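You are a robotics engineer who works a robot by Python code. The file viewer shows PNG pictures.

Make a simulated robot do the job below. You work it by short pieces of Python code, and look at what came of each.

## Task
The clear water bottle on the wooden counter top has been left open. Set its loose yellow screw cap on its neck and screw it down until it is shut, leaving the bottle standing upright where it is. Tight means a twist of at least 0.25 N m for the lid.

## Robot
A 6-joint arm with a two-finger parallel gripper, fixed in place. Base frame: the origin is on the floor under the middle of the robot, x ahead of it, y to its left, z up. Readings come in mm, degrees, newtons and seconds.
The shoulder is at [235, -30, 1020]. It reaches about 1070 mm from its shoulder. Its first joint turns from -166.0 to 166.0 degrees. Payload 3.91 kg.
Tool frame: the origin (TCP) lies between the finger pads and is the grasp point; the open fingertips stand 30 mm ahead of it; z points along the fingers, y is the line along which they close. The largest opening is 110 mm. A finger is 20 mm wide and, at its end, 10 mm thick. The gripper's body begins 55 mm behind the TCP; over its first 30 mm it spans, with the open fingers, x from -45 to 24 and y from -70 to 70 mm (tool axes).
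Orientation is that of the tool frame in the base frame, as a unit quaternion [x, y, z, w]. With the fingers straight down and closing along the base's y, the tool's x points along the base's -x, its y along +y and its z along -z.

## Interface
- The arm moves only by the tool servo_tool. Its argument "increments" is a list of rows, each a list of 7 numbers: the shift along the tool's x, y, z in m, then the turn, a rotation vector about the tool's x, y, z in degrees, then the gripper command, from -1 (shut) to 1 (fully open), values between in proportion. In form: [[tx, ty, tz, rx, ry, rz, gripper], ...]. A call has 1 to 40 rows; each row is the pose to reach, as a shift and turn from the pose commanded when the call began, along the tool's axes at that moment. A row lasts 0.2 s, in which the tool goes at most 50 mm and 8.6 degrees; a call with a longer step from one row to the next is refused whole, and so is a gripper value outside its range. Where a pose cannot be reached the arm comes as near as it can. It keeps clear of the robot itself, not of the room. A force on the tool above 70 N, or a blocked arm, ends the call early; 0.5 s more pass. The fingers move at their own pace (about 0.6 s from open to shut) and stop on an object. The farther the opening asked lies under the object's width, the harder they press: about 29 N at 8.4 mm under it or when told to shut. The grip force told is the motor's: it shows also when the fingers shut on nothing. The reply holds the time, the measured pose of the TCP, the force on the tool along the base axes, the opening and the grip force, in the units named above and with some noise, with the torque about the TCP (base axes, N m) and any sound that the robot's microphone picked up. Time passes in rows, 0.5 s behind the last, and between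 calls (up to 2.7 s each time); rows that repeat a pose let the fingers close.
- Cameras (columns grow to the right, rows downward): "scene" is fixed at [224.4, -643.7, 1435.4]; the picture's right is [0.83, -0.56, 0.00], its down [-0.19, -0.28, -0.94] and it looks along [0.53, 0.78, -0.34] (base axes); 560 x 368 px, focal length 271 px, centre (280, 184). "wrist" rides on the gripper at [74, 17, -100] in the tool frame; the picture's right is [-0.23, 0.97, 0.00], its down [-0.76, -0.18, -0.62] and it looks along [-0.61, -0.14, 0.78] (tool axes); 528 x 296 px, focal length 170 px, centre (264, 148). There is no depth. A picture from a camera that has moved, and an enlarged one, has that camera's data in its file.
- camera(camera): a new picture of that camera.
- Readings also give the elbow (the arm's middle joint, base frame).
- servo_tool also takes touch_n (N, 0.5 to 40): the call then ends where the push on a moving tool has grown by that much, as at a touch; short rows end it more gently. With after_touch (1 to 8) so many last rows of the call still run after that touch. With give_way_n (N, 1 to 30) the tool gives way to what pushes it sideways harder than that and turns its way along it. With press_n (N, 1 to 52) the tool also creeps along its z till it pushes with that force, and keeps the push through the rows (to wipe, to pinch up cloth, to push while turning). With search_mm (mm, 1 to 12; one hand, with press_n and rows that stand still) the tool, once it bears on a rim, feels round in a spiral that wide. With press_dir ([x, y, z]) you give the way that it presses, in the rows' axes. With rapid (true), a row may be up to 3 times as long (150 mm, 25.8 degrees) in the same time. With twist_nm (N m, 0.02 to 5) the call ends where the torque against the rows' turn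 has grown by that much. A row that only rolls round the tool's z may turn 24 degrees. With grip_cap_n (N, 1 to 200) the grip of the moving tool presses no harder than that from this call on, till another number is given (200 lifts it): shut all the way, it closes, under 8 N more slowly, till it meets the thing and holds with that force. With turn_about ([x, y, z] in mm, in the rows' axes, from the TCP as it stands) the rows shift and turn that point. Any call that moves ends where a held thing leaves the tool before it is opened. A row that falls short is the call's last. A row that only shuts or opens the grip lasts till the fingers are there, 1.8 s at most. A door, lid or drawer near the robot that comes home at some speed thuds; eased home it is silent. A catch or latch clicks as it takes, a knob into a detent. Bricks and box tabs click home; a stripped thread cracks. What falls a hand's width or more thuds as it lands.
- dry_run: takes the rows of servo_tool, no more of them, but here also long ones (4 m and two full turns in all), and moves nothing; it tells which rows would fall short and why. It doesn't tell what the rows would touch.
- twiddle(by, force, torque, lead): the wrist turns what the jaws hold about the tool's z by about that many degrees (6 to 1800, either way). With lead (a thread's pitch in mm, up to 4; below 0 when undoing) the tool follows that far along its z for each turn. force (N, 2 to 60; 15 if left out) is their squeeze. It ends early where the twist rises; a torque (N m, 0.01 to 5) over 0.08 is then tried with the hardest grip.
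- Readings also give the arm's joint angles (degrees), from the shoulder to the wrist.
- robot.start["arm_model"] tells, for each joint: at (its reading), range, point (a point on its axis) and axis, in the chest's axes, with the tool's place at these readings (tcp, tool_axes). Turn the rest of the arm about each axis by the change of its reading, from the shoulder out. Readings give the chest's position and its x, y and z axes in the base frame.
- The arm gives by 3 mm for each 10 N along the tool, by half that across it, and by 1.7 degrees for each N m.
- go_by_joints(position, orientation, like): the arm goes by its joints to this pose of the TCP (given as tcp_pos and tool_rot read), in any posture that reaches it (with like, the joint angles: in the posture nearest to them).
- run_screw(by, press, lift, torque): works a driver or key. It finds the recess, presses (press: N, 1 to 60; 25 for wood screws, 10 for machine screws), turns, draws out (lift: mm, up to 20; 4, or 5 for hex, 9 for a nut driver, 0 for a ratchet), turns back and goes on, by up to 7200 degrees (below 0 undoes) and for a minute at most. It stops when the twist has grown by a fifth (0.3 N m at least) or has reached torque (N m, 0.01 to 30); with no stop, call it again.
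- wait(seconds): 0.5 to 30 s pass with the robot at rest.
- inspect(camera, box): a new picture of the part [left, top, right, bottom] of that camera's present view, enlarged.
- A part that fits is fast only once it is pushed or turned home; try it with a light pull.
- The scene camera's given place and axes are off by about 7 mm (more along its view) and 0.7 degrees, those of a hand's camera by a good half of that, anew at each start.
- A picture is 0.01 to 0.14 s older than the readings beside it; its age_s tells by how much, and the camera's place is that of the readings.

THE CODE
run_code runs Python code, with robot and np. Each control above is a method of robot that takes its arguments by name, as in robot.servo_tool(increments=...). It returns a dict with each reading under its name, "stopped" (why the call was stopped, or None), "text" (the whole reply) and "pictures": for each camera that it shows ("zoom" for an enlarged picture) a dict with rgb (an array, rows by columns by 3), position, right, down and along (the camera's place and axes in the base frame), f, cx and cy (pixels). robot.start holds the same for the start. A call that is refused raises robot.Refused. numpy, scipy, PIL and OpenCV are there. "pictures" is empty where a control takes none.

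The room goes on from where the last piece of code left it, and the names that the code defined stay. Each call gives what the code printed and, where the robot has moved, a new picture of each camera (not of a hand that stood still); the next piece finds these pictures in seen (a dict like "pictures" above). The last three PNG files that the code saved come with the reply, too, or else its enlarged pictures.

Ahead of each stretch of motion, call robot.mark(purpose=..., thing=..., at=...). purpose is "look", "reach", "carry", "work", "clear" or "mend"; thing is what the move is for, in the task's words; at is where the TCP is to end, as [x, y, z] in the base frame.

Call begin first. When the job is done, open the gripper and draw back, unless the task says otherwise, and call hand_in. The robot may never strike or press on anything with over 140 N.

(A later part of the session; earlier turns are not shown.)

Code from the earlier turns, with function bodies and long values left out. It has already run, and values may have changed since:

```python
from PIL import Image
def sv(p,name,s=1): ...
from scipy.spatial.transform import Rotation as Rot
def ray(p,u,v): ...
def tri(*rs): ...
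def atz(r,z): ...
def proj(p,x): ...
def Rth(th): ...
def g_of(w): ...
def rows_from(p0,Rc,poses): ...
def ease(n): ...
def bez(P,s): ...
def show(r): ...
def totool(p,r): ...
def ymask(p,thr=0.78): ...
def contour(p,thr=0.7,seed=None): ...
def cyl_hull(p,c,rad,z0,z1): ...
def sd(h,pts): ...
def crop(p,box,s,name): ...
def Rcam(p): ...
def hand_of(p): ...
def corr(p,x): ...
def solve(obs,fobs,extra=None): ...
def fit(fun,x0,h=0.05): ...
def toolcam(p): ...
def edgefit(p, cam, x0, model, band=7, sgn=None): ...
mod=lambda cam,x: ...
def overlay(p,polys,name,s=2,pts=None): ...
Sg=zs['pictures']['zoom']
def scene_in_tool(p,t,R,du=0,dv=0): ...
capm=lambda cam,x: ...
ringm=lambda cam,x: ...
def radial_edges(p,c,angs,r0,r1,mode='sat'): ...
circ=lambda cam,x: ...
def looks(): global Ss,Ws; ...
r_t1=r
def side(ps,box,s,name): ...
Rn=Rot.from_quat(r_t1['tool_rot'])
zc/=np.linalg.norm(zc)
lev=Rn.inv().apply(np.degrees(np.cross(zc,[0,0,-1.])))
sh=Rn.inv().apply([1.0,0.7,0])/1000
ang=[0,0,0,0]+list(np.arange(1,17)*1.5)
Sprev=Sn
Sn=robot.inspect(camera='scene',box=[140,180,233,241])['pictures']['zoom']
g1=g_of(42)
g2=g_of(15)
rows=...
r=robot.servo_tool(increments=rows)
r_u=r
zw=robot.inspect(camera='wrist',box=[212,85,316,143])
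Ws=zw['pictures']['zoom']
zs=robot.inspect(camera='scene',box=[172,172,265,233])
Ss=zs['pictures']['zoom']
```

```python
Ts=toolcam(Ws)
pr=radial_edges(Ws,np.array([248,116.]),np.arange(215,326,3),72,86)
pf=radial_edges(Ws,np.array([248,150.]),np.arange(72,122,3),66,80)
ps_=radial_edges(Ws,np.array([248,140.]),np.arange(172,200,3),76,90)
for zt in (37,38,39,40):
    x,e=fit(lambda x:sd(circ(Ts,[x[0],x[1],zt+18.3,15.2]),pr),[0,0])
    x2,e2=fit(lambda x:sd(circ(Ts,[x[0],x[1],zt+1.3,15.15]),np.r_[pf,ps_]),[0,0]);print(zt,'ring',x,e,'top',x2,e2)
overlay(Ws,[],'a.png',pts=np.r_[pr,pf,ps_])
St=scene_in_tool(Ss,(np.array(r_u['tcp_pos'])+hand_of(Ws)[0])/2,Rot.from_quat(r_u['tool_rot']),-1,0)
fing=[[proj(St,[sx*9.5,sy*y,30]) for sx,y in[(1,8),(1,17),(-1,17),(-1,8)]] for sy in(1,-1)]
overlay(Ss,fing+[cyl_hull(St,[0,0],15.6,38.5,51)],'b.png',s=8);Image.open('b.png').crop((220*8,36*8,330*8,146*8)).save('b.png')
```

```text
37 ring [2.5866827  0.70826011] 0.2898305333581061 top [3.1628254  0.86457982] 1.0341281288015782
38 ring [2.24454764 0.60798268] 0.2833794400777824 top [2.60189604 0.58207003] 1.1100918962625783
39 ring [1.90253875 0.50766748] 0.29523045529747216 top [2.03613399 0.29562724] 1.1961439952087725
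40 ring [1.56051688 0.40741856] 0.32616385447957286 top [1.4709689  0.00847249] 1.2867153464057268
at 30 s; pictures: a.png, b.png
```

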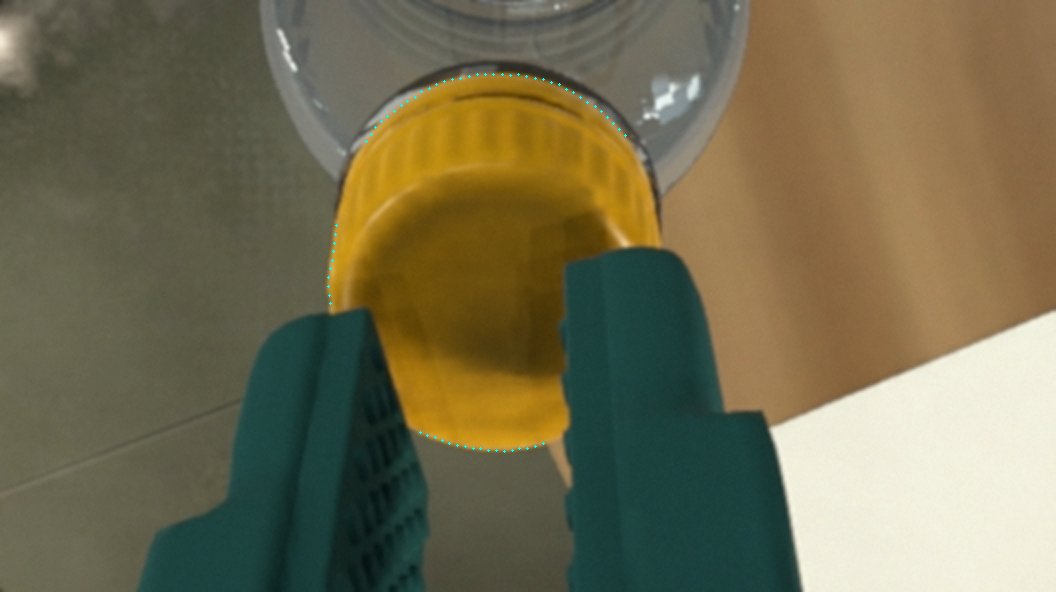

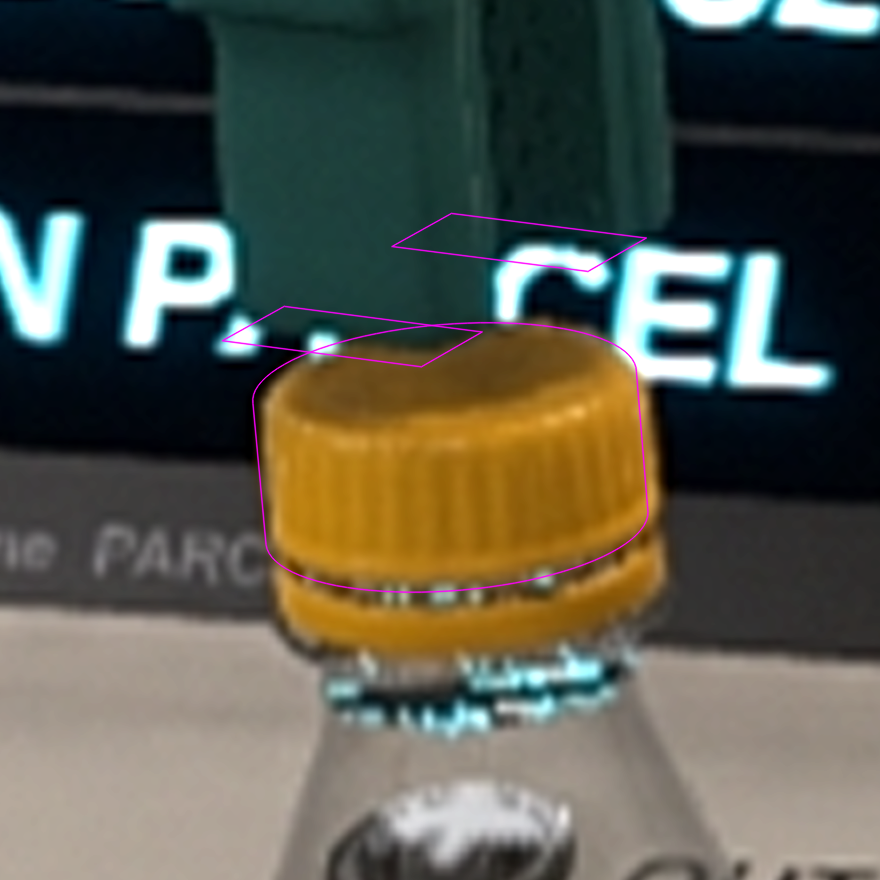

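```python
rows=[[0.0012,0.0003,z/1000,0,0,0,g2] for z in (3,6,8,9.5,11,12.5,14)]
r=robot.servo_tool(increments=rows,touch_n=4);show(r)
if r['stopped'] and 1094<r['tcp_pos'][2]<1100:
    Sprev=robot.inspect(camera='scene',box=[140,180,233,241])['pictures']['zoom']
    Wprev=robot.inspect(camera='wrist',box=[212,85,316,143])['pictures']['zoom']
    robot.mark(purpose='work',thing='yellow screw cap',at=[592,355,1096.5])
    ang=[0,0,0,0]+list(np.arange(1,13)*1.5)
    r=robot.servo_tool(increments=[[0,0,0,0,0,float(a),g2] for a in ang],press_n=50,twist_nm=0.35);show(r);r_t3=r
    looks()
    Sn=robot.inspect(camera='scene',box=[140,180,233,241])['pictures']['zoom']
    side([Sprev,Sn],(425,170,550,355),5,'b.png')
    side([Wprev,Ws],(140,30,360,280),3,'a.png')
```

```text
t: 31.3
tcp_pos: [594.7, 356.0, 1096.2]
tool_rot: [0.458, 0.889, -0.001, 0.0]
wrist_force: [-0.4, 0.1, 0.4]
moment: [-0.02, -0.02, 0.01]
width: 15.4
gripper_force: 0.0
joint angles: [-47.0, 10.1, 0.0, 103.5, 0.0, 66.4, 101.5]
elbow: [313.2, 54.8, 1436.1]
joints allow a turn about the tool's z of: [70.0, -270.0]
chest position: [235.6, -0.7, 1020.3]
chest axes: [[1.0, 0.0, -0.0001], [0.0, 1.0, -0.0001], [0.0001, 0.0001, 1.0]]
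stopped in row 6: the force on the tool changed by as much as was asked; the commanded pose now lies on the row's line, as far along as the tool got
t: 33.9
tcp_pos: [594.3, 356.5, 1096.9]
tool_rot: [0.488, 0.873, 0.002, 0.001]
wrist_force: [-0.1, -1.2, 6.6]
moment: [-0.06, 0.07, 0.02]
width: 15.4
gripper_force: 0.2
joint angles: [-47.1, 10.2, 0.0, 103.4, 0.0, 66.2, 105.5]
elbow: [309.9, 54.5, 1435.6]
joints allow a turn about the tool's z of: [60.0, -270.0]
chest position: [235.5, -0.8, 1020.3]
chest axes: [[1.0, 0.0002, 0.0], [-0.0002, 1.0, 0.0], [0.0, 0.0, 1.0]]
stopped in row 8: the torque grew by the amount asked; the commanded pose is now the measured one
[ 594.11393847  356.29437087 1097.32482013]
at 34 s; pictures: scene, wrist, c.png, b.png, a.png
```

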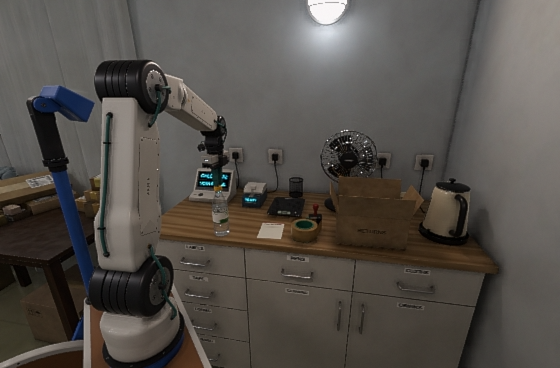

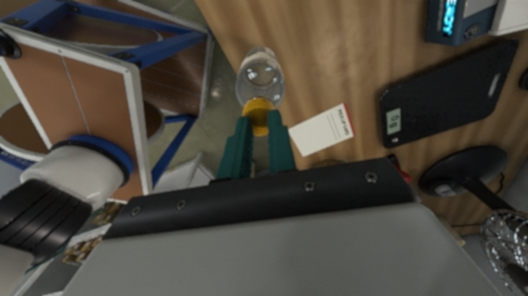

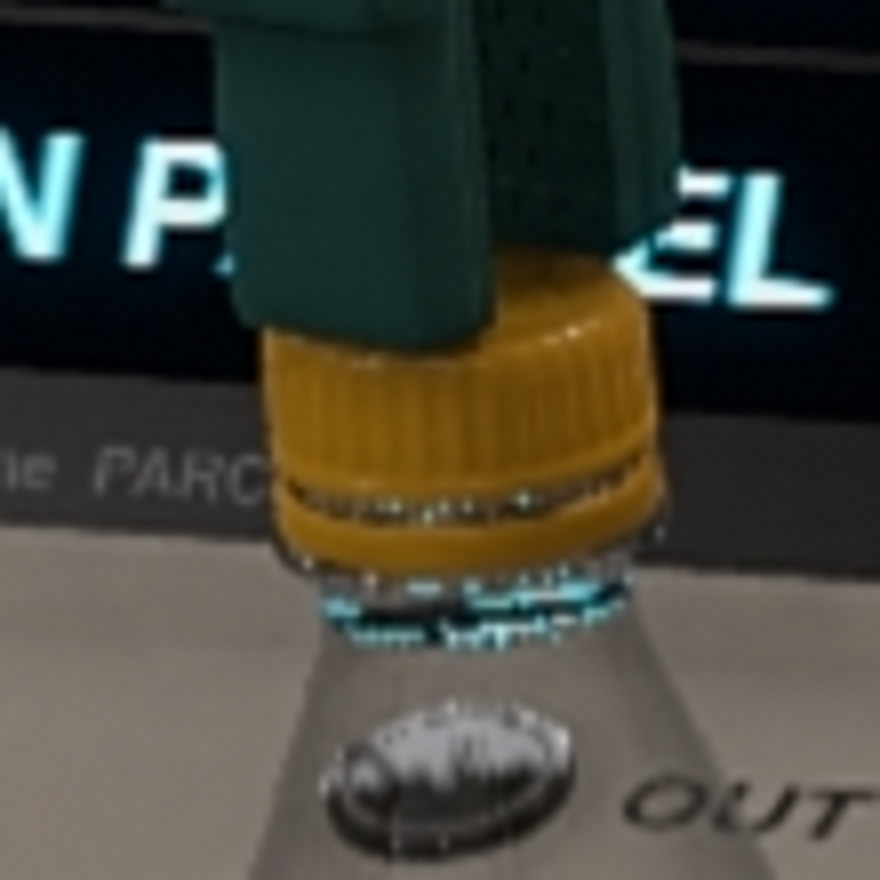

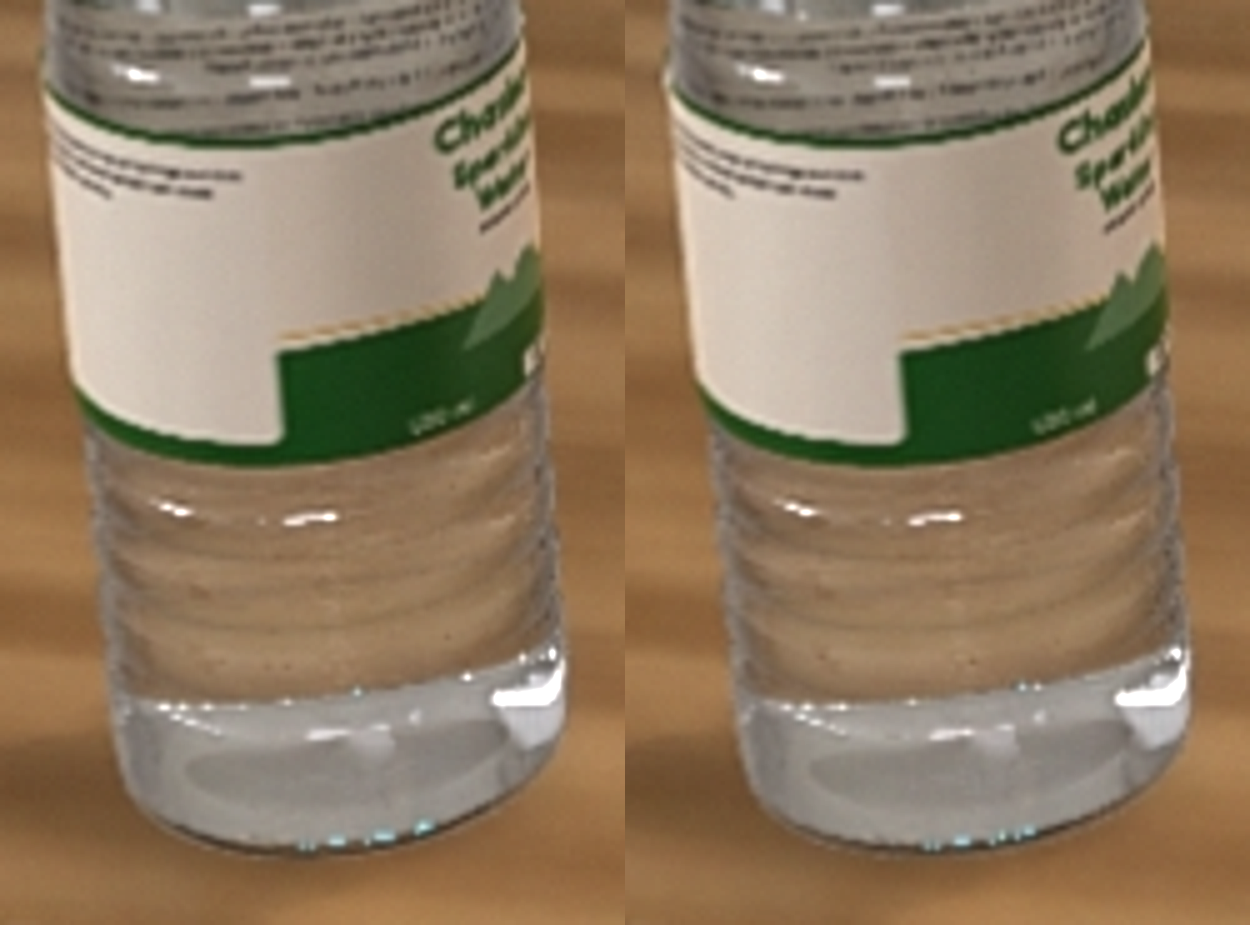

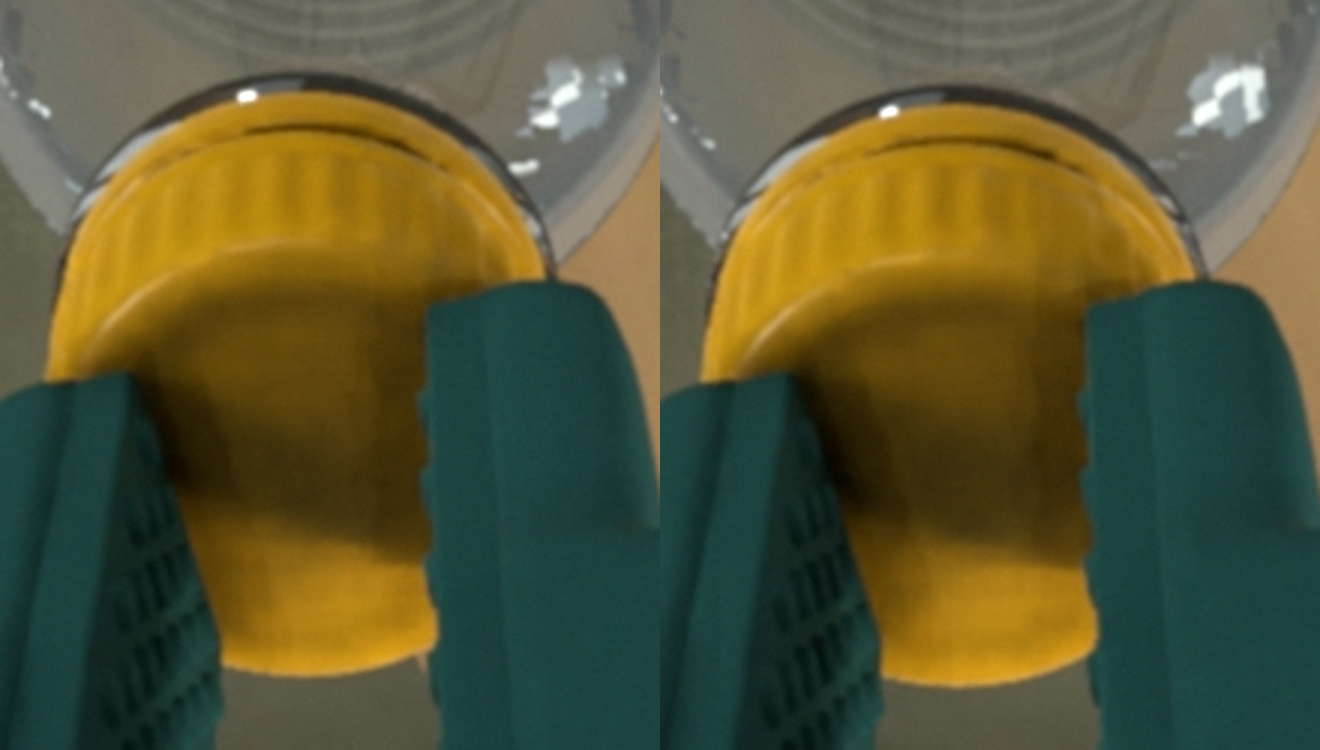

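```python
robot.mark(purpose='clear',thing='water bottle',at=[594,356,1207])
zs_=[4,14,34,58,82,100,110]
rows=[[0,0,-z/1000,0,0,0,g2 if z<20 else 1] for z in zs_]
r=robot.servo_tool(increments=rows);show(r)
Sn=robot.inspect(camera='scene',box=[140,180,233,241])['pictures']['zoom']
side([Sg,Sn],(410,10,560,360),3,'a.png')
Sf=robot.inspect(camera='scene',box=[130,90,330,260])['pictures']['zoom'];sv(Sf,'b.png',2)
Wf=robot.inspect(camera='wrist',box=[210,30,320,110])['pictures']['zoom'];sv(Wf,'c.png',2)
```

```text
t: 35.8
tcp_pos: [594.7, 354.3, 1206.2]
tool_rot: [0.488, 0.873, 0.002, 0.0]
wrist_force: [-0.1, 0.4, 0.3]
moment: [-0.02, 0.01, 0.0]
width: 109.4
gripper_force: 0.1
joint angles: [-46.9, 7.1, 0.0, 92.4, 0.0, 80.2, 105.5]
elbow: [299.4, 38.9, 1442.6]
joints allow a turn about the tool's z of: [60.0, -270.0]
chest position: [235.6, -0.7, 1020.3]
chest axes: [[1.0, 0.0, -0.0001], [0.0, 1.0, -0.0001], [0.0001, 0.0001, 1.0]]
at 36 s; pictures: scene, wrist, a.png, b.png, c.png
```

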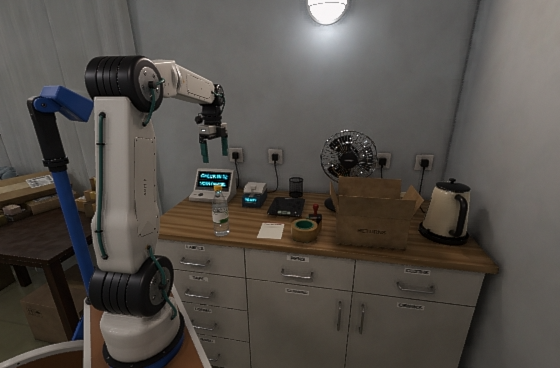

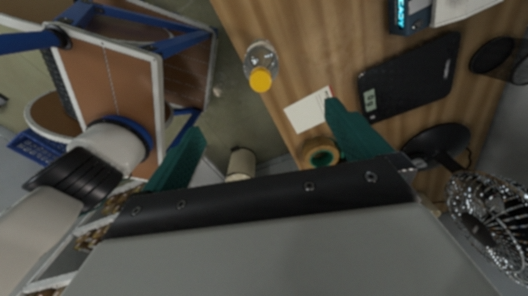

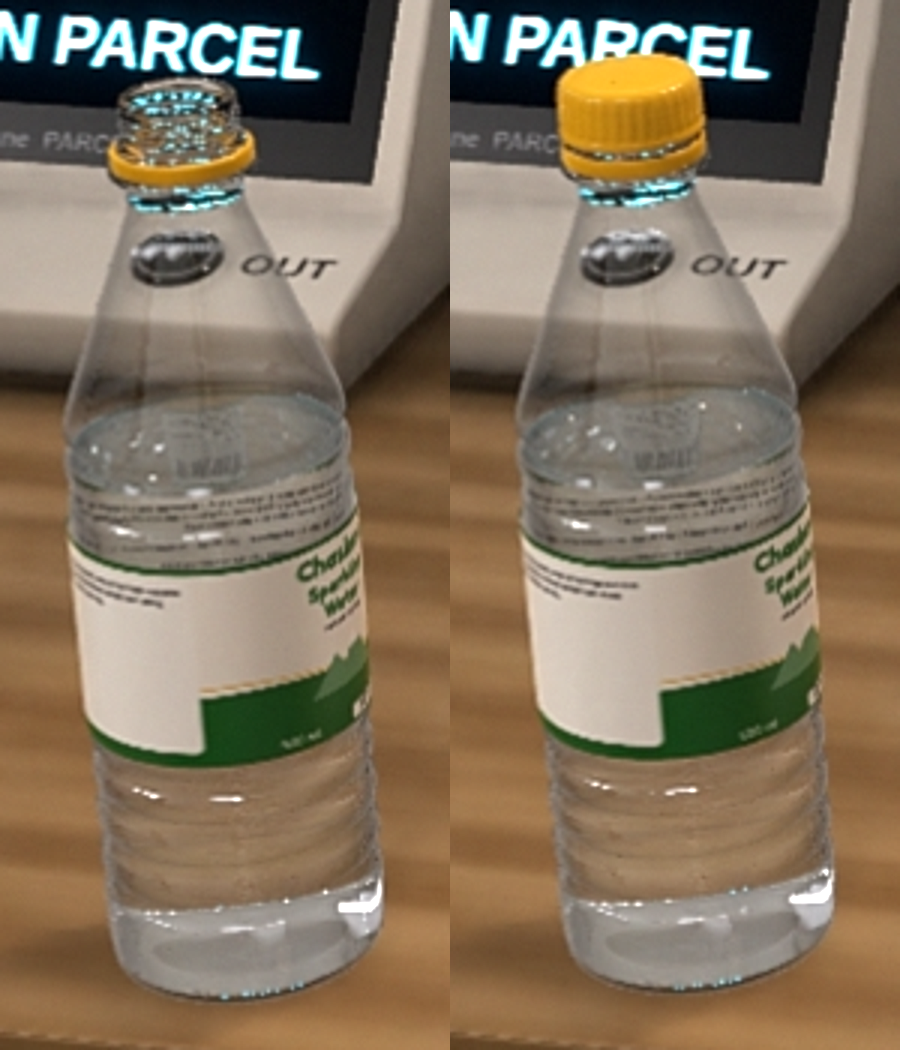

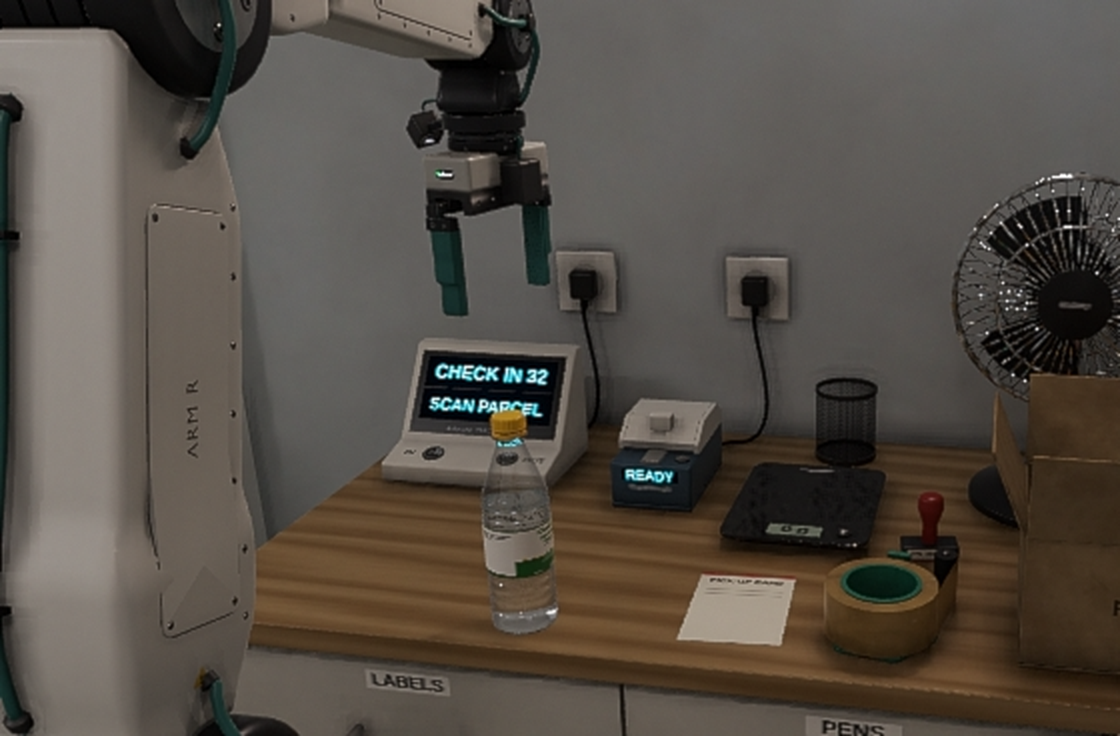

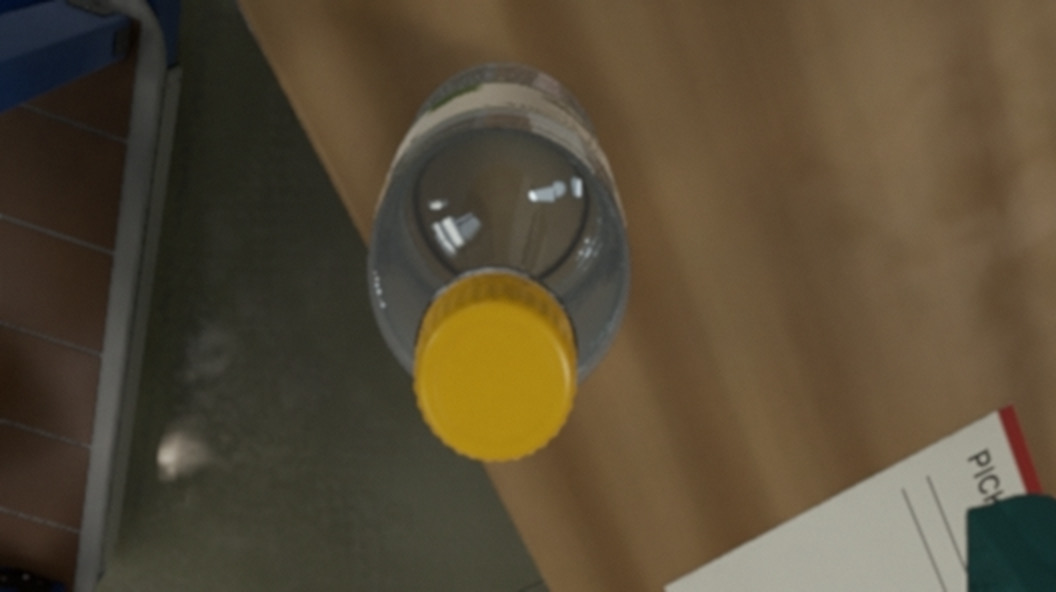

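Request:
hand_in()

```text
Handed in.
```

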